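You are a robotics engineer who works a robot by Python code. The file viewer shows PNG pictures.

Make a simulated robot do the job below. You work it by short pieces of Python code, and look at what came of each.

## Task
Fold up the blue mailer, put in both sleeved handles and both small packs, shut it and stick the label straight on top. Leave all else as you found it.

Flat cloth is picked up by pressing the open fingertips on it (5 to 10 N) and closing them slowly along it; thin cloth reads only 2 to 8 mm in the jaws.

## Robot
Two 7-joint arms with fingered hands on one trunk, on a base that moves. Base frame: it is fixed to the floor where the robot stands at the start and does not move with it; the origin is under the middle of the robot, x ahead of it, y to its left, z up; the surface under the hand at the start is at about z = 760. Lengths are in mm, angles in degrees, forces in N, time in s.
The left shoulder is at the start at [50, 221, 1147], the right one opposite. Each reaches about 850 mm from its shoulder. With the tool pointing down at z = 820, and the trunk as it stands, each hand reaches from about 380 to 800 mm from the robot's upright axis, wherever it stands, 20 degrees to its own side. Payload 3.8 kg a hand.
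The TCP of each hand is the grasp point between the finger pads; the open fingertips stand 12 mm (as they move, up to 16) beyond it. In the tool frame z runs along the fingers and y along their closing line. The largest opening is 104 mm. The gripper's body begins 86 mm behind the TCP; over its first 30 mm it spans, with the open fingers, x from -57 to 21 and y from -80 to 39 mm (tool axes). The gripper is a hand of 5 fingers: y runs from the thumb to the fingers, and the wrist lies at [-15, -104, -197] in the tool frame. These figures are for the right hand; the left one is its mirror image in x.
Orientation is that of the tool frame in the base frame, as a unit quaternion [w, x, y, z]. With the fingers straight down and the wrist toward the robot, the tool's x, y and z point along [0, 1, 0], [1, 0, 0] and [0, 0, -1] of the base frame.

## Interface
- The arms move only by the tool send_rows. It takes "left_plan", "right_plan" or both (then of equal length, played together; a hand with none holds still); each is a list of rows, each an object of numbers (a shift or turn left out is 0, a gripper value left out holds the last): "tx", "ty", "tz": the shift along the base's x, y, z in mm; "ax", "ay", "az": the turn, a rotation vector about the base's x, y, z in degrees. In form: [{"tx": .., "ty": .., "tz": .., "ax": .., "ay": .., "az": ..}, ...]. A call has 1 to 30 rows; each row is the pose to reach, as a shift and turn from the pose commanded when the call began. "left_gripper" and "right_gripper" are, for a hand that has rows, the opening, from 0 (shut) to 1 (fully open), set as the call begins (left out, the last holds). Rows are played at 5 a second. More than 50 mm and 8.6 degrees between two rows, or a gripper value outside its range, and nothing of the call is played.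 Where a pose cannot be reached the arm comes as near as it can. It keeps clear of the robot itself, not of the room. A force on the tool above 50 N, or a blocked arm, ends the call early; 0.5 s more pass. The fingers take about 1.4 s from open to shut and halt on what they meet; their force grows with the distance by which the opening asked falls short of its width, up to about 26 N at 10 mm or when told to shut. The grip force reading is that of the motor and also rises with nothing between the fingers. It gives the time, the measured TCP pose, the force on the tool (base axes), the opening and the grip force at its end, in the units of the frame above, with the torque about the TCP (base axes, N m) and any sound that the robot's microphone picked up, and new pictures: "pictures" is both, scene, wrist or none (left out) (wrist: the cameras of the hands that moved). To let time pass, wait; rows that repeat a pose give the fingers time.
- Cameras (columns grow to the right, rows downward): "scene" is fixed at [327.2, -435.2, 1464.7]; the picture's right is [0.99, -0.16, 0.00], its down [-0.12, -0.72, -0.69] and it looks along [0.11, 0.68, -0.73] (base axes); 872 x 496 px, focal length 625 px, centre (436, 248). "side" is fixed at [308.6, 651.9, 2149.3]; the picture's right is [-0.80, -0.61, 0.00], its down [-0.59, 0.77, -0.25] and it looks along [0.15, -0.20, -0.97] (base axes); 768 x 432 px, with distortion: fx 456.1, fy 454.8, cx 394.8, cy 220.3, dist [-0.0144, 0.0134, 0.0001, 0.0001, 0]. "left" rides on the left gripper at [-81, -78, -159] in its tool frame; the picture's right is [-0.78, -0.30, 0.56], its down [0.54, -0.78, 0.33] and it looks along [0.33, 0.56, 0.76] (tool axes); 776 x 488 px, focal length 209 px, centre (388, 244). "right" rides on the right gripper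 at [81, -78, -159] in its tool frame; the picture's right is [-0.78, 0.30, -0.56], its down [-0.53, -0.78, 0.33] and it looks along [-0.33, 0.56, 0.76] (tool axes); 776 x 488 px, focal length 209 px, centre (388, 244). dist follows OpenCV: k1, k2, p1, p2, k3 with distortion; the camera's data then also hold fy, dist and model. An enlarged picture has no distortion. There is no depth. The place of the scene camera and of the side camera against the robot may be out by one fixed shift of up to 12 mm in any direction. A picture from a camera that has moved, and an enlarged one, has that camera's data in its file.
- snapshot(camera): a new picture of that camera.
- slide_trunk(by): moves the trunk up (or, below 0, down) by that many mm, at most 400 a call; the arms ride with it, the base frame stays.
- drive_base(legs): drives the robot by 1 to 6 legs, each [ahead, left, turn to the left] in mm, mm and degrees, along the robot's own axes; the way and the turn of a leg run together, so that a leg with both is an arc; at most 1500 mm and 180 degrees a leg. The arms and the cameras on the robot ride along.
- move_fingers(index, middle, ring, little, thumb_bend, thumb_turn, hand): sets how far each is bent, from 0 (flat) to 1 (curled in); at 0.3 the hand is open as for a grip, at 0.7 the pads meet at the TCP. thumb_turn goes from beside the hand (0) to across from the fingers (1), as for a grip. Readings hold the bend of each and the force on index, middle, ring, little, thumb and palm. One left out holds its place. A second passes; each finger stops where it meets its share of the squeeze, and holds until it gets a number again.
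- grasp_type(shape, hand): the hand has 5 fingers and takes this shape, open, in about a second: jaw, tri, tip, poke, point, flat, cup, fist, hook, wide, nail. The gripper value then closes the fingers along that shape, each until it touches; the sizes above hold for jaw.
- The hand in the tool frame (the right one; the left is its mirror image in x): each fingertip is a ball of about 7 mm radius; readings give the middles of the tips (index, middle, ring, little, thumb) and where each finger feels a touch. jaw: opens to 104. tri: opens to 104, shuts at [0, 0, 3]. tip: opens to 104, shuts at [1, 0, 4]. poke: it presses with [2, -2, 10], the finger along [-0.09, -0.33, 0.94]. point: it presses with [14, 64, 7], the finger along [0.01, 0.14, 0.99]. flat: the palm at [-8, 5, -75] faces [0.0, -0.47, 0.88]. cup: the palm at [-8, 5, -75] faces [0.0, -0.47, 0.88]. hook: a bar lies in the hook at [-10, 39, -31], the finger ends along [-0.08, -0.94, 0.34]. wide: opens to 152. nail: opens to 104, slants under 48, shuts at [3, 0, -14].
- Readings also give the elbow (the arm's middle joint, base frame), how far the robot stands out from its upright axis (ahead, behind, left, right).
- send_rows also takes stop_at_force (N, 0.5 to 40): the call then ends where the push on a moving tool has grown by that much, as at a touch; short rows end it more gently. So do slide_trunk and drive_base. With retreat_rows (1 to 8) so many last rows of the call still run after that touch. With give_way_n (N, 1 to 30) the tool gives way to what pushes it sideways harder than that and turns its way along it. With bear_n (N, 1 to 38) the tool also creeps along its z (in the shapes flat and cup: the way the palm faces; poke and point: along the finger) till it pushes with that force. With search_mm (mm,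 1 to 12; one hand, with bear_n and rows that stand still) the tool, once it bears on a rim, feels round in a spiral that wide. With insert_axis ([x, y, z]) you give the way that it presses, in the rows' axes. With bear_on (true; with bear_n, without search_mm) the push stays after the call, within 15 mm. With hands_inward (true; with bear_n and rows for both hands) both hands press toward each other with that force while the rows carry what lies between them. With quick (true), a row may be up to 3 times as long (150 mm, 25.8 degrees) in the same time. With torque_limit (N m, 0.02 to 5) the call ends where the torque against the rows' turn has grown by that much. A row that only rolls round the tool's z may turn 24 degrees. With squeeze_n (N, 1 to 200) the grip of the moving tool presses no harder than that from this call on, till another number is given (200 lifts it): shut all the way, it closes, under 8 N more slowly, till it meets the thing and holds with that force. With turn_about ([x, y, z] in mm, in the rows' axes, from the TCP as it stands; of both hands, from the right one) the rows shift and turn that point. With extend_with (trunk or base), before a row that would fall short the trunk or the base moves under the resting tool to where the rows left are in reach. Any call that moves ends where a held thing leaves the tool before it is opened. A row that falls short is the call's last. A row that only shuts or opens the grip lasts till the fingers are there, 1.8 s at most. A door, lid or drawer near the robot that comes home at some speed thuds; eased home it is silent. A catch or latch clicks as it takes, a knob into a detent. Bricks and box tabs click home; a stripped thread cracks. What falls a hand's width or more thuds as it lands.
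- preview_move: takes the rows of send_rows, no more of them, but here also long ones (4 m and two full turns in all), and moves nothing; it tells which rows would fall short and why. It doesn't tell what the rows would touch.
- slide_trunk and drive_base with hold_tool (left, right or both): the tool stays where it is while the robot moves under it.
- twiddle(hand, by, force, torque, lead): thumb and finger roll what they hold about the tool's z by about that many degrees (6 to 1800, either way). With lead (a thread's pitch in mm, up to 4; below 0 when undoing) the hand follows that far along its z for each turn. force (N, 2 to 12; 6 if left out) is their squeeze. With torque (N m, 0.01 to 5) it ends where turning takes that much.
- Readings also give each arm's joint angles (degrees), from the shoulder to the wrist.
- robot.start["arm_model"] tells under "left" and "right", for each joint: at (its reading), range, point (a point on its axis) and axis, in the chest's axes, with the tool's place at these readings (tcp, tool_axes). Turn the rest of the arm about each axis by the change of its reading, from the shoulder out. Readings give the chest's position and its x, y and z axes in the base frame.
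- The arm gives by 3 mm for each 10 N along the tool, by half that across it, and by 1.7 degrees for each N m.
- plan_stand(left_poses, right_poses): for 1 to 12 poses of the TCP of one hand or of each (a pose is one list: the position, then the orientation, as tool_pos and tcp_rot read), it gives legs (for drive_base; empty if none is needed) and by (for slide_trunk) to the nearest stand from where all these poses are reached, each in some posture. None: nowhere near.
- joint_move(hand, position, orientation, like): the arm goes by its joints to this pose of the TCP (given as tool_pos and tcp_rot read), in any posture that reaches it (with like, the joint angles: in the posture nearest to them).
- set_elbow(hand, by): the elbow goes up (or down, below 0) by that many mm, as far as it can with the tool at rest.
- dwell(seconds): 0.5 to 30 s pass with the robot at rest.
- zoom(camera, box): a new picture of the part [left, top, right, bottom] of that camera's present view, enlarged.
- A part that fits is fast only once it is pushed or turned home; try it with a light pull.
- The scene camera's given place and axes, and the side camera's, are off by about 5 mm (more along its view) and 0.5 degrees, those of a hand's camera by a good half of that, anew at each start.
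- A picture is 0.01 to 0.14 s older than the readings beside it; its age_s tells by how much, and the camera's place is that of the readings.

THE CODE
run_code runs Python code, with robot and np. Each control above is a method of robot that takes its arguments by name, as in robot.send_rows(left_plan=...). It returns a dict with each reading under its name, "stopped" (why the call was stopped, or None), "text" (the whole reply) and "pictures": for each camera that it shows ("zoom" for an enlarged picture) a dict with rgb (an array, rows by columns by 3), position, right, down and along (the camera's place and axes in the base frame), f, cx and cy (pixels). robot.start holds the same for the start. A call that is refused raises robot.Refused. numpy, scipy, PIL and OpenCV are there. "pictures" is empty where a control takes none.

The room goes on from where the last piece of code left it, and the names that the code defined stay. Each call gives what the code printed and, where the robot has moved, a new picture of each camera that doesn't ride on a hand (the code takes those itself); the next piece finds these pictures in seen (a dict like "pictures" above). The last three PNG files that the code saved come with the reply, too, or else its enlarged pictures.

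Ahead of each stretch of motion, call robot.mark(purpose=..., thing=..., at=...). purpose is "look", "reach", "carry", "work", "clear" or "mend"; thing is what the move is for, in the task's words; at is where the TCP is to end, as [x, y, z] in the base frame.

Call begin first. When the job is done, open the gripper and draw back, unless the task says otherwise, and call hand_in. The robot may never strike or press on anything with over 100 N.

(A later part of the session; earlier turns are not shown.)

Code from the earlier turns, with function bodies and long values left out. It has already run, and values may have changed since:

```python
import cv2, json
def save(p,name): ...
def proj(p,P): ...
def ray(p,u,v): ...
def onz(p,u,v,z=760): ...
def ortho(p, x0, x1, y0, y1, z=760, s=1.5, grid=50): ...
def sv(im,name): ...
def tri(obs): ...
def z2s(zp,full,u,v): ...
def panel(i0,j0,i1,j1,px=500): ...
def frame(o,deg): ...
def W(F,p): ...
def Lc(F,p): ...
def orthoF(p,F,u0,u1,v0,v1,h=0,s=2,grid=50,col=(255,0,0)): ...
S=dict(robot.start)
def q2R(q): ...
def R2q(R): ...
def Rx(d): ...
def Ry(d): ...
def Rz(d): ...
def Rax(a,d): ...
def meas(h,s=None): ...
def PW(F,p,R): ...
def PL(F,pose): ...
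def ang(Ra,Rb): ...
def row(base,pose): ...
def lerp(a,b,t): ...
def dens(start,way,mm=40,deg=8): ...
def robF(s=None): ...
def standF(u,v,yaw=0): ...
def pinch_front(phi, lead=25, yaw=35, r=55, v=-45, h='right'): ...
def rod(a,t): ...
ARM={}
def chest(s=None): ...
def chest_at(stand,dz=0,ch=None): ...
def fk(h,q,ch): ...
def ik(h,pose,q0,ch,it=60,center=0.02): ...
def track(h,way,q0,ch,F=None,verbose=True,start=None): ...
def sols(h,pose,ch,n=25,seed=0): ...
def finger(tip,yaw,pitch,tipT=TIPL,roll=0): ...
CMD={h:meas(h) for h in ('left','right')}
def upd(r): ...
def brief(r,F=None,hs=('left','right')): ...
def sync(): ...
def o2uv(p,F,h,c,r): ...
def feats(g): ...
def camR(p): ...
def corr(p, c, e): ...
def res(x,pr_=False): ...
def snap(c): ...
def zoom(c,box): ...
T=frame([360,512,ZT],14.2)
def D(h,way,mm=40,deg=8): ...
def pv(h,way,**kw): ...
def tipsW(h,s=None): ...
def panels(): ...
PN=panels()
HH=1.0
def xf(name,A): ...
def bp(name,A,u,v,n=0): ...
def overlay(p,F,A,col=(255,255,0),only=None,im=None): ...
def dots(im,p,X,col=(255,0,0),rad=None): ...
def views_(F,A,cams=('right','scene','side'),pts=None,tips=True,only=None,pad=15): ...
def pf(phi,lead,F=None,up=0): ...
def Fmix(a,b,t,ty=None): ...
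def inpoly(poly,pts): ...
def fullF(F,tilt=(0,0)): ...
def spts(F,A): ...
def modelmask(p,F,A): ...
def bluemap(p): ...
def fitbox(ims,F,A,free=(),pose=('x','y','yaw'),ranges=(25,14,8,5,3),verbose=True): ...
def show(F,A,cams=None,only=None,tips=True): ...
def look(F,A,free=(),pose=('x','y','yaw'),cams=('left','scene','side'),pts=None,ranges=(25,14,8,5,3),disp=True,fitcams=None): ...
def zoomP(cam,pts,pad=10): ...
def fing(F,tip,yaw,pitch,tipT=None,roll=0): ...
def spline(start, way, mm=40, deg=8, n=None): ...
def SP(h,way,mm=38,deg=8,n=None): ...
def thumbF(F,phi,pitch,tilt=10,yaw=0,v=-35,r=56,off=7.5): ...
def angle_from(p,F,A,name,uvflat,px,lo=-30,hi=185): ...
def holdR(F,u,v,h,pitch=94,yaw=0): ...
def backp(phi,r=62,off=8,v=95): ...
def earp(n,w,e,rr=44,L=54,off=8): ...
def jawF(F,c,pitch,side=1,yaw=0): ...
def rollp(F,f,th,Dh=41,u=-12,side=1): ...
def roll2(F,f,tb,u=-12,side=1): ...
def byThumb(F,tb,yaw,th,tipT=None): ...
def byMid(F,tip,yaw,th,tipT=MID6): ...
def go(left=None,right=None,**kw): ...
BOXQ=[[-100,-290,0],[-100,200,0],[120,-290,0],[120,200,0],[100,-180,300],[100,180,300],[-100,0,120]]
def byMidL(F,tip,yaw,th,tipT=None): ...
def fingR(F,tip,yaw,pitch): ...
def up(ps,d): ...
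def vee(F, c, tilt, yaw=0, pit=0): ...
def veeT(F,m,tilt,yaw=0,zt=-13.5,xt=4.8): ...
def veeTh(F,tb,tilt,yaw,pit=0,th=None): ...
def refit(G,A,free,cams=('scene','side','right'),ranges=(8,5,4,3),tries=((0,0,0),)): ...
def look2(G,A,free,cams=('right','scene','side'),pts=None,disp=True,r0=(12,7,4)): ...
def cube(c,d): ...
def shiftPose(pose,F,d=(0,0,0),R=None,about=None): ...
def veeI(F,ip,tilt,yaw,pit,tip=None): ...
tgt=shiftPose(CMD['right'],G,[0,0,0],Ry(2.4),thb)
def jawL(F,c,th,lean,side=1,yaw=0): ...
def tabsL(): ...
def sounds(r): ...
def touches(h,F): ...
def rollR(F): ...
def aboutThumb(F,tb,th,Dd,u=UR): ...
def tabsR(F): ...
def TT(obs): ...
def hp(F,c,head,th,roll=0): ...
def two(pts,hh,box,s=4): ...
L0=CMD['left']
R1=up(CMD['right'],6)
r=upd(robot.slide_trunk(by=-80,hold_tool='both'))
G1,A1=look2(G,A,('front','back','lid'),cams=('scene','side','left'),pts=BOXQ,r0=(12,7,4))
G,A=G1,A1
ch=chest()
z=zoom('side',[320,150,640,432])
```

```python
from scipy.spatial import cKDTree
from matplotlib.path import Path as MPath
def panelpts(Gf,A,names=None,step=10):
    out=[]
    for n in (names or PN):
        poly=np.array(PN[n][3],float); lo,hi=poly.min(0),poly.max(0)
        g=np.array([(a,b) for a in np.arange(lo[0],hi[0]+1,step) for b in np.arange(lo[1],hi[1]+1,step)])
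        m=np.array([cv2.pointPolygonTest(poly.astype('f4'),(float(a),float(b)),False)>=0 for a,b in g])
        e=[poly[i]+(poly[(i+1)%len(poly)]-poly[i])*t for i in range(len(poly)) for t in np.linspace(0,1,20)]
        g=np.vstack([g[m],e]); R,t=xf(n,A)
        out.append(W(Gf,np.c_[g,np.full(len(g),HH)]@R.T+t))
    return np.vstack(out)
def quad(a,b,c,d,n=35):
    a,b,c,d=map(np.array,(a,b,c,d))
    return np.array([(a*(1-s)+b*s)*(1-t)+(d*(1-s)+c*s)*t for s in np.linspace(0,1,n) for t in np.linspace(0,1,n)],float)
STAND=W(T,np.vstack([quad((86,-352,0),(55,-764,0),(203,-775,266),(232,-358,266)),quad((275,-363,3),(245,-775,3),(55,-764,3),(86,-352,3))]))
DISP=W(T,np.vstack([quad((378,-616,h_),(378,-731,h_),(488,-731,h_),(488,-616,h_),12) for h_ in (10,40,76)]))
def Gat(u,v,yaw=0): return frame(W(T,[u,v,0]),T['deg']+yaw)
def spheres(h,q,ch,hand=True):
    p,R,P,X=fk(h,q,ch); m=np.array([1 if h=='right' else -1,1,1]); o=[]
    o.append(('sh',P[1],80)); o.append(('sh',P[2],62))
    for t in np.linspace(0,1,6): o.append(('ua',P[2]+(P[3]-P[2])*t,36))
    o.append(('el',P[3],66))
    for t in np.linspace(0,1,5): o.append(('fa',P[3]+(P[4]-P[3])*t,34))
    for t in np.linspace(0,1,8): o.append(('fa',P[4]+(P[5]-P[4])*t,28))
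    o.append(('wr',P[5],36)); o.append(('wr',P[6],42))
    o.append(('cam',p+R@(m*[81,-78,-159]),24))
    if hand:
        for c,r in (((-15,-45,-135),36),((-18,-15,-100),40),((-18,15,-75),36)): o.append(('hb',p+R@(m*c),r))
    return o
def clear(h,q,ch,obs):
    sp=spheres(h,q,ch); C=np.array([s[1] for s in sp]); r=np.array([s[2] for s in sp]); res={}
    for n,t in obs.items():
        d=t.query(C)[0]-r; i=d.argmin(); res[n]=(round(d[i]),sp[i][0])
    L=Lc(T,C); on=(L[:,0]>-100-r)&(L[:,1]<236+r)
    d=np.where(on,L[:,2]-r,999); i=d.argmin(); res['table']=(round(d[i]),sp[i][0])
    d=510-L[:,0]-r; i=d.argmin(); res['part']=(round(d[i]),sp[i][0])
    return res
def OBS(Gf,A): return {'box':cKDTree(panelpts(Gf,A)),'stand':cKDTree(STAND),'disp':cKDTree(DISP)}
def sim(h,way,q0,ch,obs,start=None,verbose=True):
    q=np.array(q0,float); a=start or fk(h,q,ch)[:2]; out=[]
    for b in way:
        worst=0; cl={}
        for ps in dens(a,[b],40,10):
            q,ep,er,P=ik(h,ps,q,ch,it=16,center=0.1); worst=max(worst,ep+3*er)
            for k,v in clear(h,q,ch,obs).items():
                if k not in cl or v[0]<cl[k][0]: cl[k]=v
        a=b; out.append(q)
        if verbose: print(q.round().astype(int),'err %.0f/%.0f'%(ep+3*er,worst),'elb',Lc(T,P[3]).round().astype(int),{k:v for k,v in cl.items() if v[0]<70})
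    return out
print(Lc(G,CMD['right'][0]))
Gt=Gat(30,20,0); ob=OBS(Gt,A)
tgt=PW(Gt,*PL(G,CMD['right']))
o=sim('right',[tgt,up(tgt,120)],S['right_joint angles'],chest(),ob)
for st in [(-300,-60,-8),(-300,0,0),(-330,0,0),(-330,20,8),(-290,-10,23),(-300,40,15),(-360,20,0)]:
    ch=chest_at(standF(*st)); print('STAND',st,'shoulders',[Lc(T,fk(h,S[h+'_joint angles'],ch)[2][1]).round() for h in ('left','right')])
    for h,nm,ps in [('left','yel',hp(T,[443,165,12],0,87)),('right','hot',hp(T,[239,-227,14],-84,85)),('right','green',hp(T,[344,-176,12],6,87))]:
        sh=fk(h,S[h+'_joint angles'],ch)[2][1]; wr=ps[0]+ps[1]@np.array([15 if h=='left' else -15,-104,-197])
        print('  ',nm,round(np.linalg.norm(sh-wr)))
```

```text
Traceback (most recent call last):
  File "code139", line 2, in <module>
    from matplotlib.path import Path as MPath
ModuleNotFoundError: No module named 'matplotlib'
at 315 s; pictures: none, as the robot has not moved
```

```python
from scipy.spatial import cKDTree
def panelpts(Gf,A,names=None,step=10):
    out=[]
    for n in (names or PN):
        poly=np.array(PN[n][3],float); lo,hi=poly.min(0),poly.max(0)
        g=np.array([(a,b) for a in np.arange(lo[0],hi[0]+1,step) for b in np.arange(lo[1],hi[1]+1,step)])
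        m=np.array([cv2.pointPolygonTest(poly.astype('f4'),(float(a),float(b)),False)>=0 for a,b in g])
        e=[poly[i]+(poly[(i+1)%len(poly)]-poly[i])*t for i in range(len(poly)) for t in np.linspace(0,1,20)]
        g=np.vstack([g[m],e]); R,t=xf(n,A)
        out.append(W(Gf,np.c_[g,np.full(len(g),HH)]@R.T+t))
    return np.vstack(out)
def quad(a,b,c,d,n=35):
    a,b,c,d=map(np.array,(a,b,c,d))
    return np.array([(a*(1-s)+b*s)*(1-t)+(d*(1-s)+c*s)*t for s in np.linspace(0,1,n) for t in np.linspace(0,1,n)],float)
STAND=W(T,np.vstack([quad((86,-352,0),(55,-764,0),(203,-775,266),(232,-358,266)),quad((275,-363,3),(245,-775,3),(55,-764,3),(86,-352,3))]))
DISP=W(T,np.vstack([quad((378,-616,h_),(378,-731,h_),(488,-731,h_),(488,-616,h_),12) for h_ in (10,40,76)]))
def Gat(u,v,yaw=0): return frame(W(T,[u,v,0]),T['deg']+yaw)
def spheres(h,q,ch,hand=True):
    p,R,P,X=fk(h,q,ch); m=np.array([1 if h=='right' else -1,1,1]); o=[]
    o.append(('sh',P[1],80)); o.append(('sh',P[2],62))
    for t in np.linspace(0,1,6): o.append(('ua',P[2]+(P[3]-P[2])*t,36))
    o.append(('el',P[3],66))
    for t in np.linspace(0,1,5): o.append(('fa',P[3]+(P[4]-P[3])*t,34))
    for t in np.linspace(0,1,8): o.append(('fa',P[4]+(P[5]-P[4])*t,28))
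    o.append(('wr',P[5],36)); o.append(('wr',P[6],42))
    o.append(('cam',p+R@(m*[81,-78,-159]),24))
    if hand:
        for c,r in (((-15,-45,-135),36),((-18,-15,-100),40),((-18,15,-75),36)): o.append(('hb',p+R@(m*c),r))
    return o
def clear(h,q,ch,obs):
    sp=spheres(h,q,ch); C=np.array([s[1] for s in sp]); r=np.array([s[2] for s in sp]); res={}
    for n,t in obs.items():
        d=t.query(C)[0]-r; i=d.argmin(); res[n]=(round(d[i]),sp[i][0])
    L=Lc(T,C); on=(L[:,0]>-100-r)&(L[:,1]<236+r)
    d=np.where(on,L[:,2]-r,999); i=d.argmin(); res['table']=(round(d[i]),sp[i][0])
    d=510-L[:,0]-r; i=d.argmin(); res['part']=(round(d[i]),sp[i][0])
    return res
def OBS(Gf,A): return {'box':cKDTree(panelpts(Gf,A)),'stand':cKDTree(STAND),'disp':cKDTree(DISP)}
def sim(h,way,q0,ch,obs,start=None,verbose=True):
    q=np.array(q0,float); a=start or fk(h,q,ch)[:2]; out=[]
    for b in way:
        worst=0; cl={}
        for ps in dens(a,[b],40,10):
            q,ep,er,P=ik(h,ps,q,ch,it=16,center=0.1); worst=max(worst,ep+3*er)
            for k,v in clear(h,q,ch,obs).items():
                if k not in cl or v[0]<cl[k][0]: cl[k]=v
        a=b; out.append(q)
        if verbose: print(q.round().astype(int),'err %.0f/%.0f'%(ep+3*er,worst),'elb',Lc(T,P[3]).round().astype(int),{k:v for k,v in cl.items() if v[0]<70})
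    return out
print(Lc(G,CMD['right'][0]))
Gt=Gat(30,20,0); ob=OBS(Gt,A)
tgt=PW(Gt,*PL(G,CMD['right']))
o=sim('right',[tgt,up(tgt,120)],S['right_joint angles'],chest(),ob)
for st in [(-300,-60,-8),(-300,0,0),(-330,0,0),(-330,20,8),(-290,-10,23),(-300,40,15),(-360,20,0)]:
    ch=chest_at(standF(*st)); print('STAND',st,'shoulders',[Lc(T,fk(h,S[h+'_joint angles'],ch)[2][1]).round() for h in ('left','right')])
    for h,nm,ps in [('left','yel',hp(T,[443,165,12],0,87)),('right','hot',hp(T,[239,-227,14],-84,85)),('right','green',hp(T,[344,-176,12],6,87))]:
        sh=fk(h,S[h+'_joint angles'],ch)[2][1]; wr=ps[0]+ps[1]@np.array([15 if h=='left' else -15,-104,-197])
        print('  ',nm,round(np.linalg.norm(sh-wr)))
```

```text
[ -16.95184819 -120.46914451   23.9       ]
[ 98  12 -99  28 -42  96  98] err 0/0 elb [-224 -218  253] {'box': (-25, 'hb'), 'table': (52, 'hb')}
[108  15 -95  35 -41 102 108] err 0/0 elb [-228 -237  309] {'box': (-6, 'wr')}
STAND (-300, -60, -8) shoulders [array([-189.,  145.,  292.]), array([-250., -293.,  292.])]
   yel 526
   hot 505
   green 498
STAND (-300, 0, 0) shoulders [array([-218.,  218.,  292.]), array([-218., -224.,  292.])]
   yel 556
   hot 454
   green 459
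STAND (-330, 0, 0) shoulders [array([-248.,  218.,  292.]), array([-248., -224.,  292.])]
   yel 585
   hot 482
   green 488
STAND (-330, 20, 8) shoulders [array([-279.,  247.,  292.]), array([-217., -191.,  292.])]
   yel 618
   hot 446
   green 458
STAND (-290, -10, 23) shoulders [array([-300.,  223.,  292.]), array([-127., -184.,  292.])]
   yel 636
   hot 358
   green 370
STAND (-300, 40, 15) shoulders [array([-278.,  272.,  292.]), array([-163., -155.,  292.])]
   yel 620
   hot 388
   green 407
STAND (-360, 20, 0) shoulders [array([-278.,  238.,  292.]), array([-278., -204.,  292.])]
   yel 616
   hot 507
   green 517
at 315 s; pictures: none, as the robot has not moved
```

```python
z=zoomP('scene',W(T,cube([215,-227,12],50)),4); sv(z['rgb'],'a.png')
z=zoomP('side',W(T,cube([385,-505,12],50)),4); sv(z['rgb'],'b.png')
Gt=Gat(10,30,0); ob=OBS(Gt,A)
def swivel(sh,wr,a,L1=292,L2=328,side=-1):
    d=wr-sh; L=np.linalg.norm(d)
    if L>L1+L2-4: return None
    e=d/L; x=(L1**2-L2**2+L*L)/(2*L); r=np.sqrt(L1**2-x*x)
    dn=np.array([0,0,-1.]); dn-=e*(dn@e); dn/=np.linalg.norm(dn); out=np.cross(e,dn)*side
    return sh+e*x+r*(np.cos(np.radians(a))*dn+np.sin(np.radians(a))*out)
def quickclear(sh,el,ps,h='right'):
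    m=np.array([1 if h=='right' else -1,1,1]); p,R=ps; wr=p+R@(m*[-15,-104,-197])
    C=[el]+[el+(wr-el)*t for t in np.linspace(.1,1,14)]+[p+R@(m*[-15,-78,-148]),p+R@(m*[81,-78,-159]),p+R@(m*[-18,-15,-100])]
    r=np.array([66]+[34]*4+[28]*9+[36,42,24,40]); C=np.array(C)
    return min((ob['stand'].query(C)[0]-r).min(),(ob['box'].query(C)[0]-r).min(),(Lc(T,C)[:,2]-r).min())
for st in [(-300,0,0),(-295,20,8),(-295,40,12),(-300,40,15),(-290,-10,23),(-295,60,20),(-295,80,10)]:
    ch=chest_at(standF(*st)); sh=fk('right',S['right_joint angles'],ch)[2][1]; shl=fk('left',S['left_joint angles'],ch)[2][1]
    ps=hp(T,[443,165,12],0,87); print(st,Lc(T,sh).round(),'yel',round(np.linalg.norm(shl-ps[0]-ps[1]@np.array([15,-104,-197]))))
    for th,roll in [(80,20),(72,15),(72,30),(65,15),(65,25),(80,35)]:
        ps=hp(T,[370,-511.5,18],-63,th,-roll); wr=ps[0]+ps[1]@np.array([-15,-104,-197])
        row_=[]
        for a in (-30,0,30,60,90,120,150,180):
            el=swivel(sh,wr,a); row_.append(None if el is None else round(quickclear(sh,el,ps)))
        print('   ',th,roll,Lc(T,wr).round(),round(np.linalg.norm(wr-sh)),row_, Lc(T,swivel(sh,wr,90)).round() if el is not None else '')
```

```text
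(-300, 0, 0) [-218. -224.  292.] yel 556
    80 20 [ 349. -369.  188.] 594 [22, 1, -19, -25, -18, -21, -22, -8] [  26. -378.  243.]
    72 15 [ 320. -357.  172.] 567 [32, 8, -20, -22, -23, -16, -19, -2] [   3. -407.  236.]
    72 30 [ 355. -340.  160.] 599 [36, 24, 2, -12, -17, -14, -1, 18] [  35. -356.  230.]
    65 15 [ 308. -344.  152.] 557 [39, 17, -12, -23, -20, -17, -15, 7] [  -4. -413.  227.]
    65 25 [ 328. -334.  146.] 575 [32, 26, -2, -24, -17, -19, -5, 18] [  14. -388.  224.]
    80 35 [ 387. -350.  171.] 629 [None, None, None, None, None, None, None, None] 
(-295, 20, 8) [-182. -191.  292.] yel 584
    80 20 [ 349. -369.  188.] 570 [2, 16, -16, -25, -19, -21, -23, -1] [  26. -389.  244.]
    72 15 [ 320. -357.  172.] 543 [4, 20, -17, -22, -23, -17, -17, 4] [   3. -409.  236.]
    72 30 [ 355. -340.  160.] 573 [-5, 38, 5, -20, -21, -21, -2, 25] [  36. -374.  230.]
    65 15 [ 308. -344.  152.] 532 [12, 8, -8, -20, -20, -17, -13, 13] [  -4. -413.  227.]
    65 25 [ 328. -334.  146.] 550 [4, 20, 3, -23, -18, -20, -4, 25] [  15. -395.  224.]
    80 35 [ 387. -350.  171.] 603 [15, 34, 12, -4, -10, -7, 6, 25] [  66. -334.  235.]
(-295, 40, 12) [-168. -162.  292.] yel 603
    80 20 [ 349. -369.  188.] 566 [-17, 26, -8, -21, -18, -21, -19, 6] [  26. -375.  244.]
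    72 15 [ 320. -357.  172.] 539 [-14, 22, -8, -20, -21, -17, -15, 9] [   1. -394.  236.]
    72 30 [ 355. -340.  160.] 568 [-24, 39, 14, -13, -19, -16, 3, 32] [  35. -362.  230.]
    65 15 [ 308. -344.  152.] 528 [-6, 5, 0, -23, -20, -19, -9, 17] [  -7. -397.  227.]
    65 25 [ 328. -334.  146.] 545 [-14, 16, 12, -17, -18, -17, 1, 31] [  13. -381.  225.]
    80 35 [ 387. -350.  171.] 598 [-6, 33, 19, 1, -7, -3, 12, 33] [  66. -327.  235.]
(-300, 40, 15) [-163. -155.  292.] yel 620
    80 20 [ 349. -369.  188.] 564 [-23, 28, -6, -22, -18, -21, -18, 7] [  26. -373.  244.]
    72 15 [ 320. -357.  172.] 537 [-19, 20, -6, -20, -22, -16, -14, 10] [   1. -391.  236.]
    72 30 [ 355. -340.  160.] 565 [-29, 35, 16, -12, -19, -15, 5, 34] [  35. -361.  230.]
    65 15 [ 308. -344.  152.] 526 [-11, 3, 2, -23, -19, -19, -8, 18] [  -8. -394.  227.]
    65 25 [ 328. -334.  146.] 542 [-19, 14, 14, -16, -17, -17, 2, 32] [  13. -379.  225.]
    80 35 [ 387. -350.  171.] 595 [-13, 28, 20, 1, -7, -3, 12, 35] [  66. -328.  235.]
(-290, -10, 23) [-127. -184.  292.] yel 636
    80 20 [ 349. -369.  188.] 521 [-16, 14, -19, -18, -21, -20, -16, 9] [  31. -425.  244.]
    72 15 [ 320. -357.  172.] 494 [-15, -10, -17, -21, -24, -18, -18, 6] [   9. -437.  237.]
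    72 30 [ 355. -340.  160.] 523 [-22, 5, -5, -23, -18, -24, -12, 27] [  43. -414.  231.]
    65 15 [ 308. -344.  152.] 483 [-9, -23, -9, -20, -23, -18, -17, 14] [   3. -438.  228.]
    65 25 [ 328. -334.  146.] 500 [-15, -15, -2, -19, -22, -17, -10, 27] [  23. -426.  226.]
    80 35 [ 387. -350.  171.] 553 [-16, 33, -7, -21, -17, -23, -10, 30] [  69. -394.  236.]
(-295, 60, 20) [-141. -123.  292.] yel 638
    80 20 [ 349. -369.  188.] 558 [-41, 24, 4, -22, -17, -22, -11, 15] [  26. -357.  244.]
    72 15 [ 320. -357.  172.] 532 [-41, 15, 4, -20, -20, -18, -9, 16] [  -1. -373.  237.]
    72 30 [ 355. -340.  160.] 557 [-49, 18, 26, -3, -13, -9, 11, 41] [  35. -347.  231.]
    65 15 [ 308. -344.  152.] 520 [-34, -1, 13, -17, -18, -18, -3, 24] [ -10. -375.  228.]
    65 25 [ 328. -334.  146.] 535 [-41, 8, 25, -7, -14, -12, 8, 38] [  11. -363.  225.]
    80 35 [ 387. -350.  171.] 587 [-32, 8, 29, 7, -3, 1, 18, 43] [  67. -320.  235.]
(-295, 80, 10) [-175. -126.  292.] yel 602
    80 20 [ 349. -369.  188.] 587 [-22, 28, 6, -14, -17, -17, -6, 14] [  28. -331.  243.]
    72 15 [ 320. -357.  172.] 560 [-26, 34, 6, -18, -21, -17, -6, 15] [  -1. -354.  236.]
    72 30 [ 355. -340.  160.] 587 [-34, 17, 29, 9, -1, 3, 19, 40] [  35. -319.  230.]
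    65 15 [ 308. -344.  152.] 548 [-18, 21, 12, -12, -16, -15, 0, 23] [ -11. -359.  227.]
    65 25 [ 328. -334.  146.] 563 [-26, 33, 25, 1, -6, -4, 13, 38] [   9. -342.  224.]
    80 35 [ 387. -350.  171.] 617 [None, None, None, None, None, None, None, None]
at 318 s; pictures: a.png, b.png
```

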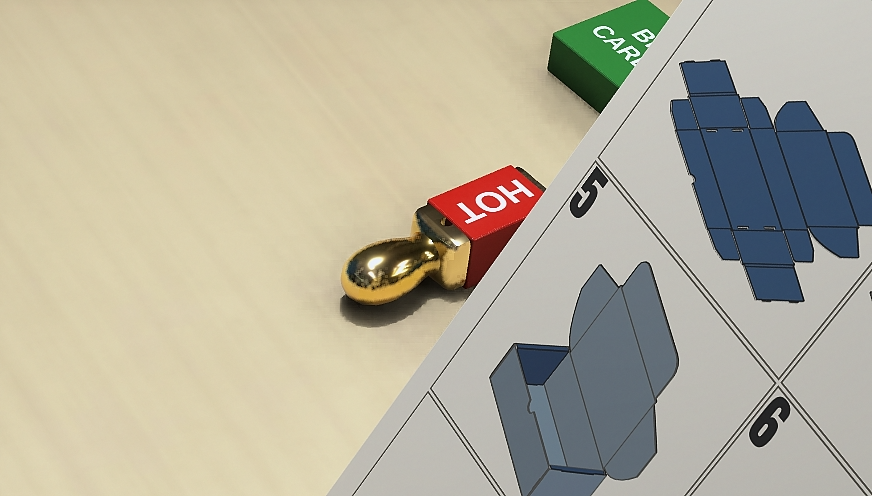

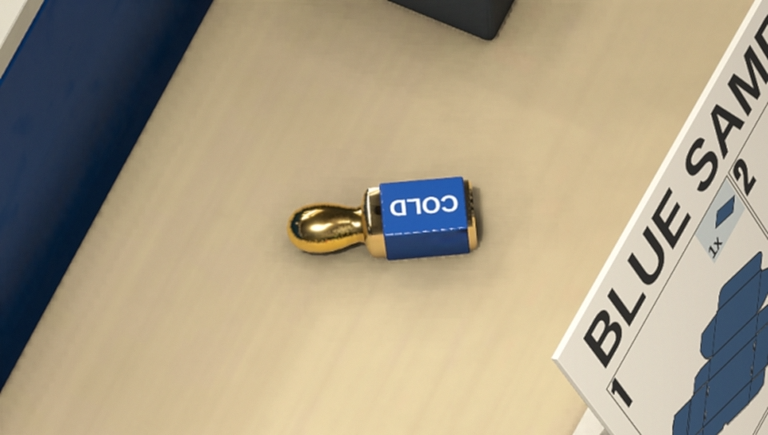

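```python
RF=robF()
z=zoom('scene',[0,230,400,496]); im=z['rgb'].copy()
def circ(c,r,zz): return np.array([W(RF,[c[0]+r*np.cos(a),c[1]+r*np.sin(a),zz]) for a in np.linspace(0,2*np.pi,40)])
def poly(im,p,X,col):
    uv,_=proj(p,np.array(X)); cv2.polylines(im,[uv.round().astype('i4')],False,col,1)
for zz,col in ((240,(255,255,0)),(120,(0,255,255)),(0,(255,0,0))):
    poly(im,z,circ((125,-150),135,zz),col); poly(im,z,circ((125,150),135,zz),col)
    poly(im,z,[W(RF,[240,-150,zz]),W(RF,[240,150,zz])],col)
for u,v in ((-55,170),(-55,210),(-15,170)):
    poly(im,z,[W(T,[u,v,-762]),W(T,[u,v,-400])],(255,0,255))
sv(im,'a.png')
z2=zoom('side',[420,270,640,432])
sv(orthoF(z2,RF,-100,350,-350,300,h=230,s=1.3),'b.png')
sv(orthoF(z,RF,-300,350,-400,300,h=100,s=1.1),'c.png')
```

```text
at 320 s; pictures: a.png, b.png, c.png
```

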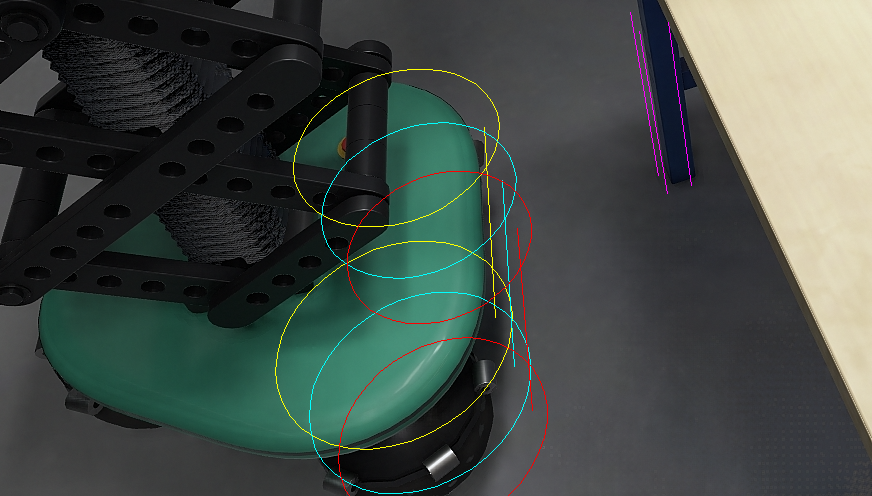

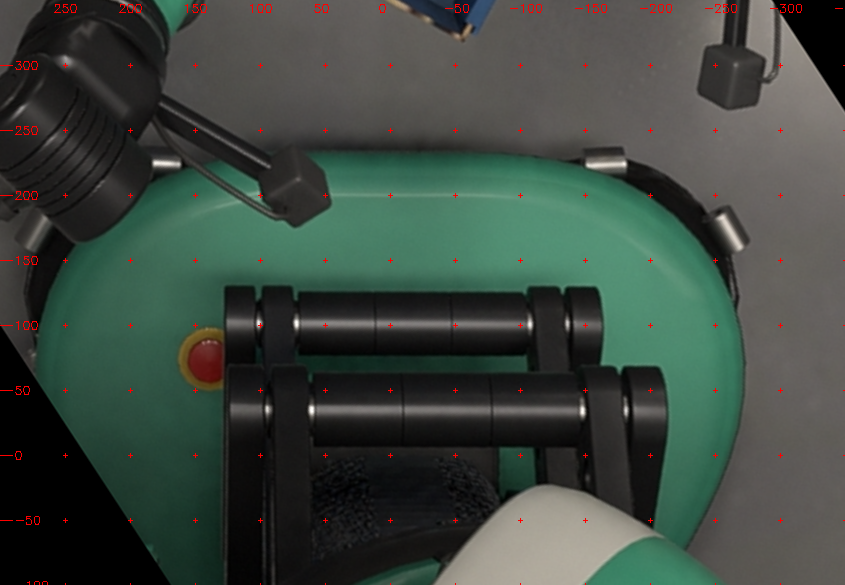

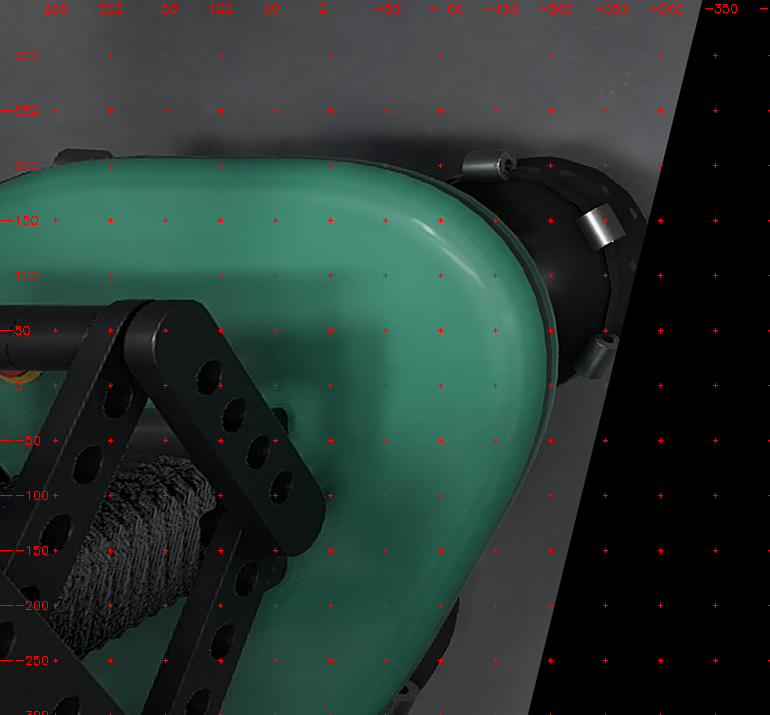

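```python
Gt=Gat(25,30,0); ob=OBS(Gt,A)
chB=chest_at(standF(-300,20,18)); chM=chest_at(standF(-350,0,-3))
cold=hp(T,[374,-509.5,17],-75,80,-18)
def swiv(h,q,ch):
    P=fk(h,q,ch)[2]; sh,el,wr=P[1],P[3],P[5]; e=(wr-sh)/np.linalg.norm(wr-sh)
    dn=np.array([0,0,-1.]); dn-=e*(dn@e); dn/=np.linalg.norm(dn); out=np.cross(e,dn)*(-1 if h=='right' else 1)
    return round(np.degrees(np.arctan2((el-sh)@out,(el-sh)@dn)))
def family(h,ps,ch,n=60):
    rs=np.random.RandomState(1); Aa=ARM[h]; res=[]
    for i in range(n):
        q,ep,er,P=ik(h,ps,rs.uniform(Aa['rng'][:,0]*.8,Aa['rng'][:,1]*.8),ch,it=60,center=0.0)
        if ep<2 and er<1 and not any(np.abs(q-r).max()<20 for r in res): res.append(q)
    for q in sorted(res,key=lambda q:(q[5]>0,swiv(h,q,ch))):
        print(swiv(h,q,ch),q.round().astype(int),{k:v for k,v in clear(h,q,ch,ob).items() if v[0]<60})
    return res
print('now',swiv('right',S['right_joint angles'],chest()),swiv('left',S['left_joint angles'],chest()))
print('cold'); _=family('right',cold,chB)
print('place'); _=family('right',hp(Gt,[20,20,20],0,80,-18),chM)
print('hot'); _=family('right',hp(T,[234,-227,14],-84,92),chM)
print('yel'); _=family('left',hp(T,[443,165,12],0,87),chM)
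```

```text
now 112 42
cold
-179 [-51 145 -16  56 119 -53  86] {'stand': (21, 'fa'), 'table': (59, 'hb'), 'part': (22, 'cam')}
-115 [ 107   12  116   56 -160  -43   52] {'box': (29, 'el'), 'table': (59, 'hb'), 'part': (22, 'cam')}
-56 [ 79  10  70  56 -95 -63  33] {'box': (-46, 'el'), 'table': (59, 'hb'), 'part': (22, 'cam')}
-4 [ 59  27  30  56 -50 -85  40] {'box': (38, 'el'), 'stand': (40, 'fa'), 'table': (59, 'hb'), 'part': (22, 'cam')}
38 [ 53  47  -3  56 -11 -94  56] {'stand': (-24, 'fa'), 'table': (59, 'hb'), 'part': (22, 'cam')}
64 [ 59  59 -31  56  13 -94  67] {'stand': (-22, 'fa'), 'table': (59, 'hb'), 'part': (22, 'cam')}
81 [ 72  65 -57  56  28 -92  74] {'stand': (-18, 'fa'), 'table': (59, 'hb'), 'part': (22, 'cam')}
118 [ 114   64 -128   56   61  -80   86] {'stand': (-19, 'fa'), 'table': (59, 'hb'), 'part': (22, 'cam')}
126 [-59 119  39  56  68 -77  88] {'stand': (-21, 'fa'), 'table': (59, 'hb'), 'part': (22, 'cam')}
-178 [-51 145 -16  56 -61  53 -94] {'stand': (22, 'fa'), 'table': (59, 'hb'), 'part': (22, 'cam')}
-153 [ 123   24  145   56  -32   45 -104] {'stand': (48, 'fa'), 'table': (59, 'hb'), 'part': (22, 'cam')}
-127 [ 113   15  125   56    4   42 -121] {'box': (46, 'el'), 'table': (59, 'hb'), 'part': (22, 'cam')}
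-81 [  91    8   89   56   61   53 -143] {'box': (-29, 'el'), 'table': (59, 'hb'), 'part': (22, 'cam')}
-54 [  78   11   68   56   87   64 -147] {'box': (-45, 'el'), 'table': (59, 'hb'), 'part': (22, 'cam')}
0 [  58   29   27   56  134   86 -139] {'box': (47, 'el'), 'stand': (32, 'fa'), 'table': (59, 'hb'), 'part': (22, 'cam')}
29 [  53   42    4   56  160   93 -128] {'stand': (-16, 'fa'), 'table': (59, 'hb'), 'part': (22, 'cam')}
70 [  62   61  -39   56 -162   94 -110] {'stand': (-25, 'fa'), 'table': (59, 'hb'), 'part': (22, 'cam')}
91 [  83   67  -76   56 -142   89 -102] {'stand': (-13, 'fa'), 'table': (59, 'hb'), 'part': (22, 'cam')}
129 [ 122   61 -144   56 -110   76  -92] {'stand': (-21, 'fa'), 'table': (59, 'hb'), 'part': (22, 'cam')}
place
-21 [  4 -21 -57 115 -64 -90  19] {'box': (25, 'hb')}
15 [  32   -6  -67  115  -38 -113   37] {'box': (25, 'hb')}
91 [  99    0 -104  115   40 -112  102] {'box': (25, 'hb')}
138 [ 137  -16 -121  115   71  -81  123] {'box': (25, 'hb')}
-21 [   4  -21  -57  115  116   90 -161] {'box': (25, 'hb')}
12 [  30   -6  -66  115  140  111 -145] {'box': (25, 'hb')}
92 [ 100    0 -104  115 -140  111  -78] {'box': (25, 'hb')}
134 [ 134  -14 -120  115 -111   84  -58] {'box': (25, 'hb')}
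hot
-18 [  50  -21    1   83  -57 -109   67] {'box': (-16, 'fa'), 'table': (19, 'el')}
81 [  90   30  -83   83   51 -112  129] {'box': (43, 'fa'), 'table': (52, 'hb')}
111 [ 113   27 -115   83   76  -95  137] {'box': (52, 'fa'), 'table': (52, 'hb')}
-16 [  50  -20    0   83  124  109 -112] {'box': (-16, 'fa'), 'table': (18, 'el')}
96 [ 102   30  -99   83 -116  104  -46] {'box': (47, 'fa'), 'table': (52, 'hb')}
yel
-131 [ 113  -19  134   47 -108  -30  -28] {'box': (-29, 'fa'), 'table': (52, 'hb'), 'part': (20, 'hb')}
-20 [ 73  -8  18  47 -17 -62  -4] {'box': (-28, 'fa'), 'table': (52, 'hb'), 'part': (20, 'hb')}
9 [ 72   4  -8  47   4 -63   7] {'box': (-29, 'fa'), 'table': (52, 'hb'), 'part': (20, 'hb')}
47 [ 79  18 -45  47  33 -59  22] {'box': (14, 'fa'), 'table': (52, 'hb'), 'part': (20, 'hb')}
70 [ 87  23 -68  47  50 -53  30] {'box': (32, 'fa'), 'table': (52, 'hb'), 'part': (20, 'hb')}
107 [ 104   23 -109   47   79  -41   38] {'box': (58, 'fa'), 'table': (52, 'hb'), 'part': (20, 'hb')}
-131 [113 -19 133  47  73  30 152] {'box': (-29, 'fa'), 'table': (52, 'hb'), 'part': (20, 'hb')}
-36 [ 76 -14  33  47 151  60 169] {'box': (-29, 'fa'), 'table': (52, 'hb'), 'part': (20, 'hb')}
42 [  77   16  -40   47 -151   60 -159] {'box': (9, 'fa'), 'table': (52, 'hb'), 'part': (20, 'hb')}
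86 [  94   24  -85   47 -119   49 -145] {'box': (43, 'fa'), 'table': (52, 'hb'), 'part': (20, 'hb')}
137 [ 115   16 -139   47  -73   30 -142] {'table': (52, 'hb'), 'part': (20, 'hb')}
at 320 s; pictures: none, as the robot has not moved
```

```python
Gt=Gat(20,40,0); ob=OBS(Gt,A)
def setsw(h,q,ch,target):
    q=np.array(q,float); ps=fk(h,q,ch)[:2]
    for i in range(200):
        s=swiv(h,q,ch)
        if abs(s-target)<2: break
        p,R,P,X=fk(h,q,ch); J=np.vstack([np.cross(X,p-P).T/250,X.T]); nv=np.linalg.svd(J)[2][-1]
        if (swiv(h,q+nv*6,ch)-swiv(h,q-nv*6,ch))*(target-s)<0: nv=-nv
        q=ik(h,ps,q+nv*3,ch,it=6,center=0)[0]
    return q
for C in [(-310,-545,-10),(-335,-510,-20),(-340,-470,-25)]:
    SC=standF(*C); chC=chest_at(SC); print('C',C,Lc(T,fk('left',S['left_joint angles'],chC)[2][1]).round())
    pre=hp(T,[130,-255,140],-5,70)
    print(' pre in robot frame',Lc(SC,pre[0]).round())
    preNow=PW(robF(),*PL(SC,pre))
    q=sim('left',[preNow],S['left_joint angles'],chest(),ob)[-1]; print('  sw',swiv('left',q,chest()))
    way=[pre,hp(T,[300,-260,130],-10,74),hp(T,[400,-360,100],-45,77),hp(T,[385,-490,75],-72,78),hp(T,[374,-509.5,17],-72,78)]
    for sw in (None,100):
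        q0=q if sw is None else setsw('left',q,chC,sw)
        o=sim('left',way,q0,chC,ob); print('   sw',[swiv('left',x,chC) for x in o])
```

```text
C (-310, -545, -10) [-192. -344.  292.]
 pre in robot frame [383. 362. 902.]
[  28    6   49  142   37 -113  -20] err 59/59 elb [-332  336   16] {}
  sw -6
[  28    6   49  142   37 -113  -20] err 59/59 elb [ -99 -306   16] {'box': (35, 'hb'), 'table': (-50, 'el')}
[ 33  20  25 120  30 -92 -10] err 0/30 elb [ -65 -252   44] {'box': (55, 'hb'), 'stand': (41, 'cam'), 'table': (-52, 'el')}
[ 55  30  -1  81  57 -81 -33] err 0/0 elb [  15 -232  117] {'box': (51, 'fa'), 'stand': (4, 'cam'), 'table': (-9, 'el'), 'part': (63, 'hb')}
[ 66  24 -19  68  71 -81 -50] err 0/0 elb [  52 -273  144] {'box': (65, 'el'), 'stand': (21, 'cam'), 'table': (55, 'el'), 'part': (65, 'hb')}
[ 60  25 -23  68  72 -74 -52] err 0/0 elb [  36 -272  122] {'stand': (23, 'fa'), 'table': (56, 'el')}
   sw [-6, 10, 23, 30, 34]
[-53  51  77 142  73 -52  19] err 59/59 elb [-293  -78  223] {'box': (35, 'hb')}
[ -7  78  27 120  58 -52  31] err 0/30 elb [-135  -62  238] {'box': (56, 'hb'), 'stand': (41, 'cam')}
[-51 120  52  81 134 -31 -39] err 0/0 elb [   7 -134  343] {'box': (56, 'fa'), 'stand': (4, 'cam'), 'part': (63, 'hb')}
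[-64 138  62  68 152 -44 -66] err 0/0 elb [  67 -210  324] {'box': (61, 'el'), 'stand': (21, 'cam'), 'part': (65, 'hb')}
[-64 141  52  70 162 -35 -73] err 7/7 elb [  75 -224  322] {'stand': (27, 'fa'), 'table': (60, 'hb')}
   sw [75, 78, 110, 111, 120]
C (-335, -510, -20) [-184. -333.  292.]
 pre in robot frame [350. 399. 902.]
[  25   10   58  142   40 -113  -16] err 71/74 elb [-348  362   16] {}
  sw -3
[  25   10   58  142   40 -113  -16] err 71/71 elb [ -96 -283   16] {'box': (33, 'hb'), 'table': (-50, 'el')}
[ 31  18  35 122  26 -94 -12] err 0/42 elb [ -54 -266   37] {'box': (55, 'hb'), 'stand': (41, 'cam'), 'table': (-48, 'el')}
[ 48  34  11  85  55 -82 -32] err 0/0 elb [  20 -230  108] {'box': (53, 'fa'), 'stand': (4, 'cam'), 'table': (-17, 'el'), 'part': (63, 'hb')}
[ 61  31 -10  70  69 -82 -48] err 0/0 elb [  56 -267  136] {'box': (61, 'el'), 'stand': (21, 'cam'), 'table': (47, 'el'), 'part': (65, 'hb')}
[ 55  30 -14  71  70 -74 -50] err 0/0 elb [  40 -265  115] {'stand': (28, 'fa'), 'table': (49, 'el')}
   sw [-3, 5, 21, 28, 32]
[  3  24  59 142  55 -96  -1] err 71/71 elb [-171 -189   36] {'box': (33, 'hb'), 'table': (61, 'fa')}
[ 30  19  35 122  27 -94 -11] err 0/42 elb [ -57 -259   38] {'box': (55, 'hb'), 'stand': (41, 'cam'), 'table': (-49, 'el')}
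[ 48  35  10  85  56 -82 -32] err 0/0 elb [  20 -226  109] {'box': (50, 'fa'), 'stand': (4, 'cam'), 'table': (-16, 'el'), 'part': (63, 'hb')}
[ 61  31 -11  70  70 -82 -48] err 0/0 elb [  56 -265  137] {'box': (58, 'el'), 'stand': (21, 'cam'), 'table': (48, 'el'), 'part': (65, 'hb')}
[ 55  31 -14  71  71 -74 -49] err 0/0 elb [  41 -263  116] {'stand': (28, 'fa'), 'table': (50, 'el')}
   sw [22, 7, 22, 29, 33]
C (-340, -470, -25) [-174. -307.  292.]
 pre in robot frame [335. 393. 902.]
[ 135  139 -102  142   72  -64   21] err 92/92 elb [-554  539  185] {}
  sw 66
[ 135  139 -102  142   72  -64   21] err 92/92 elb [-237  -41  186] {'box': (39, 'hb')}
[114 109 -98 126  54 -50  44] err 0/62 elb [-112  -20  277] {'box': (53, 'wr'), 'stand': (41, 'cam')}
[ 99  79 -87  89 102 -38 -18] err 0/0 elb [ 20 -86 285] {'box': (5, 'fa'), 'stand': (4, 'cam'), 'part': (63, 'hb')}
[ 88  58 -73  74 113 -51 -45] err 0/0 elb [  81 -167  249] {'box': (-2, 'el'), 'stand': (21, 'cam'), 'part': (65, 'hb')}
[ 79  56 -69  74 109 -46 -46] err 0/0 elb [  79 -176  220] {'box': (-15, 'el'), 'stand': (51, 'cam'), 'table': (57, 'hb')}
   sw [66, 87, 91, 82, 81]
[ 135  139 -102  142   72  -64   21] err 92/92 elb [-237  -40  186] {'box': (39, 'hb')}
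[114 109 -98 126  54 -50  44] err 0/62 elb [-112  -20  277] {'box': (53, 'wr'), 'stand': (41, 'cam')}
[ 99  79 -87  89 102 -38 -18] err 0/0 elb [ 20 -86 285] {'box': (5, 'fa'), 'stand': (4, 'cam'), 'part': (63, 'hb')}
[ 88  58 -73  74 113 -51 -45] err 0/0 elb [  81 -167  249] {'box': (-2, 'el'), 'stand': (21, 'cam'), 'part': (65, 'hb')}
[ 79  56 -69  74 109 -46 -46] err 0/0 elb [  79 -176  220] {'box': (-15, 'el'), 'stand': (51, 'cam'), 'table': (57, 'hb')}
   sw [66, 87, 91, 82, 81]
at 320 s; pictures: none, as the robot has not moved
```

```python
Gt=Gat(35,35,0); ob=OBS(Gt,A)
chM=chest_at(standF(-355,5,-2))
qL=setsw('left',S['left_joint angles'],chest(),100); print(qL.round(),swiv('left',qL,chest()),Lc(T,fk('left',qL,chest())[2][3]).round())
for h,sg,q0 in (('left',1,qL),('right',-1,np.array([100,30,-100,100,60,-100,100.]))):
    for c in ([25,25*sg,18],[-25,45*sg,14]):
        for hd,th in ((0,75),(0,85),(-30*sg,80),(-60*sg,85),(-90*sg,85)):
            ps=hp(Gt,c,hd,th); q,ep,er,P=ik(h,ps,q0,chM,center=0.1); q=setsw(h,q,chM,105)
            print(h,c,hd,th,q.round().astype(int),'err %.0f'%(np.linalg.norm(fk(h,q,chM)[0]-ps[0])),swiv(h,q,chM),{k:v for k,v in clear(h,q,chM,ob).items() if v[0]<40})
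for u in (25,35,45):
    tgt=PW(Gat(u,35,0),*PL(G,CMD['right'])); print(u); pv('right',D('right',[tgt]))
```

```text
[ 138.   70. -114.  137.   79.  -64.   49.] 99 [-268.  538.  351.]
left [25, 25, 18] 0 75 [ 114   34 -124  142   25  -91  121] err 6 105 {'box': (21, 'hb')}
left [25, 25, 18] 0 85 [ 117   39 -120  141   38  -82  114] err 0 105 {'box': (13, 'hb')}
left [25, 25, 18] -30 80 [ 119   55 -126  142   25  -53   85] err 9 104 {'box': (1, 'hb')}
left [25, 25, 18] -60 85 [ 122   61 -125  135   62  -30   27] err 0 104 {'box': (2, 'hb')}
left [25, 25, 18] -90 85 [ 118   58 -120  122  116  -35  -44] err 0 105 {'box': (-1, 'hb')}
left [-25, 45, 14] 0 75 [ 113   24 -127  142   29 -100  130] err 38 106 {'box': (-2, 'hb'), 'table': (36, 'hb')}
left [-25, 45, 14] 0 85 [ 115   35 -120  142   41  -88  118] err 30 104 {'box': (23, 'hb')}
left [-25, 45, 14] -30 80 [ 119   57 -130  142   26  -49   82] err 47 104 {'box': (12, 'hb'), 'table': (33, 'hb')}
left [-25, 45, 14] -60 85 [ 128   68 -136  142   59  -29   27] err 8 104 {'box': (12, 'hb')}
left [-25, 45, 14] -90 85 [ 124   66 -128  133  109  -33  -41] err 0 104 {'box': (18, 'hb')}
right [25, -25, 18] 0 75 [ 111   17 -117  132   32  -93  122] err 0 105 {'box': (26, 'hb')}
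right [25, -25, 18] 0 85 [ 113   20 -113  129   44  -85  116] err 0 105 {'box': (13, 'hb')}
right [25, -25, 18] 30 80 [ 114   35 -119  136   27  -60   93] err 0 105 {'box': (11, 'hb')}
right [25, -25, 18] 60 85 [ 115   42 -116  128   55  -34   42] err 0 105 {'box': (2, 'hb')}
right [25, -25, 18] 90 85 [ 112   40 -113  115  109  -33  -32] err 0 104 {'box': (-1, 'hb')}
right [-25, -45, 14] 0 75 [ 112   16 -120  141   31 -100  130] err 0 105 {'box': (-7, 'hb')}
right [-25, -45, 14] 0 85 [ 114   21 -116  139   42  -90  124] err 0 105 {'box': (8, 'hb')}
right [-25, -45, 14] 30 80 [ 114   36 -122  142   24  -65   97] err 14 104 {'box': (14, 'hb')}
right [-25, -45, 14] 60 85 [ 117   47 -121  138   45  -36   51] err 0 104 {'box': (13, 'hb')}
right [-25, -45, 14] 90 85 [ 115   47 -117  127  100  -30  -24] err 0 104 {'box': (18, 'hb')}
25
every row is in reach
35
every row is in reach
45
right hand would fall short: row 5 (row 5: the arm is stretched; short by 7.0 mm and 2.0 degrees; the last pose is in reach with the trunk moved by -100.0 mm; with extend_with the robot looks for a place from which the rows are in reach)
at 322 s; pictures: scene, side
```

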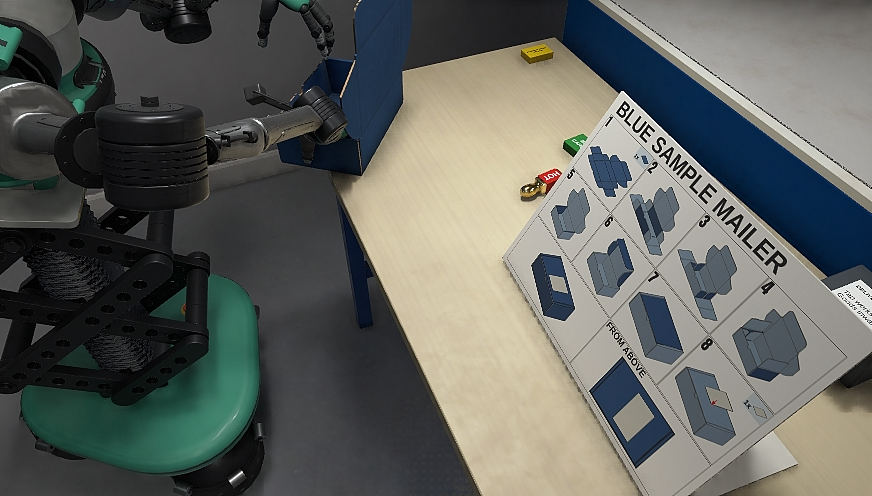

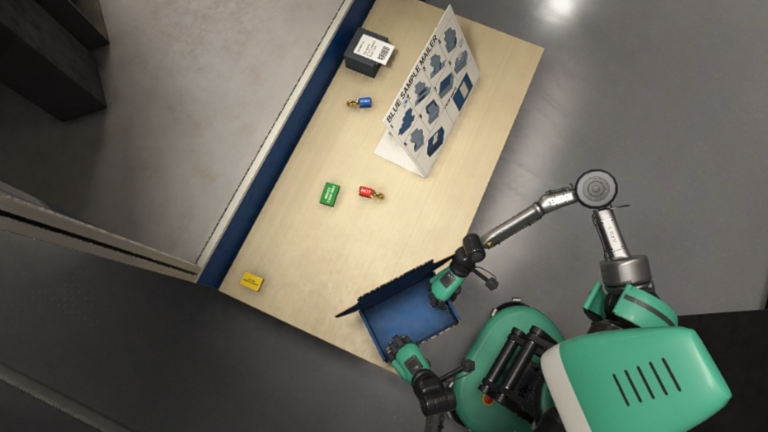

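```python
G1,A1=look2(G,A,('front','back','lid'),pts=np.array([[u,v,h] for u in (-90,100) for v in (-185,185) for h in (0,300)],float))
print(Lc(T,G1['o']).round(1),G1['deg']-T['deg'],A1)
```

```text
fit T [-31.1  75.5   0. ] yaw -39.4 {'front': 87.4, 'back': 85.6, 'lid': 3.7} n 498 med 0.77 inl 0.6
[-31.1  75.5   0. ] -39.37818250872776 {'front': np.float64(87.4460295410842), 'back': np.float64(85.64862517449708), 'lid': np.float64(3.678876835714671), 'eBL': 90, 'eFL': 90, 'outL': 90, 'topL': 90, 'inL': 90, 'tuck': 2, 'eFR': 90, 'eBR': 90, 'outR': 90, 'topR': 90, 'inR': 90}
at 325 s; pictures: a.png, b.png, c.png
```

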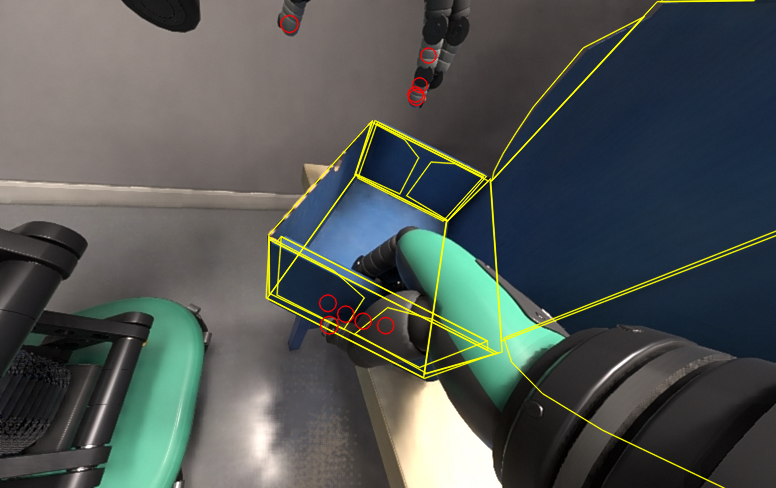

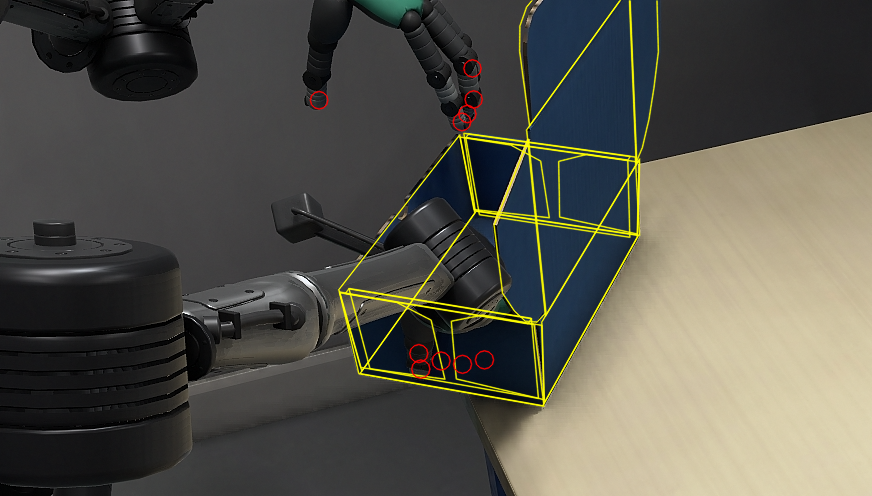

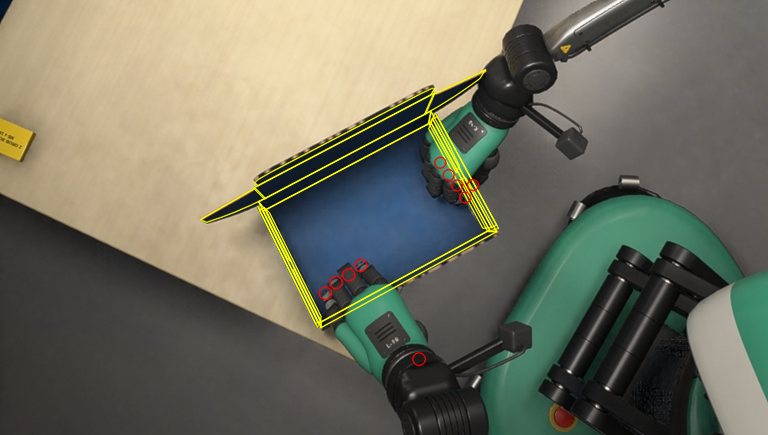

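```python
G,A=G1,A1
sync()
p0=Lc(T,CMD['right'][0]); print(p0)
tgt=shiftPose(CMD['right'],T,d=[6-p0[0],-86-p0[1],0],R=Rz(37))
mid=shiftPose(CMD['right'],T,d=[(6-p0[0])*0.55,(-86-p0[1])*0.36,0],R=Rz(19))
way=SP('right',[mid,tgt],n=11)
pv('right',way)
robot.mark(purpose='carry',thing='blue mailer',at=tgt[0].tolist())
r=go(right=way,F=T)
G1,A1=look2(Gat(23,35,-3),A,('front','back','lid'),pts=np.array([[u,v,h] for u in (-90,100) for v in (-185,185) for h in (0,300)],float),r0=(25,14,8,5))
```

```text
[-121.04259751   -5.88723936   23.9       ]
every row is in reach
t 329.3 stopped: None
  left p [-81.6 171.2 138.9] err 1.8 0.1 F [-0.7 -0.3  1. ] w 95.1 ff [0.0, 0.1, 0.0, 0.1, 0.0, 0.0] q [47, 39, -17, 136, 51, -108, 29]
  right p [  4.9 -85.6  23.3] err 1.3 0.8 F [-0.4  0.   0.2] w 7.1 ff [12.1, 6.1, 1.5, 0.0, 19.3, 0.1] q [101, 14, -108, 36, -33, 91, 99]
  * right_touch : [[4.8, 6.3, 2.7], [-9.3, 3.8, 2.0], [-27.5, 1.8, -1.5], None, [-1.0, -3.9, 2.9]]
  * right joints allow a turn about the tool's z of : [60.0, 0.0]
fit T [30.7 34.4  0. ] yaw -3.2 {'front': 87.8, 'back': 85.8, 'lid': 2.7} n 549 med 0.84 inl 0.6
at 329 s; pictures: scene, side, a.png, b.png, c.png
```

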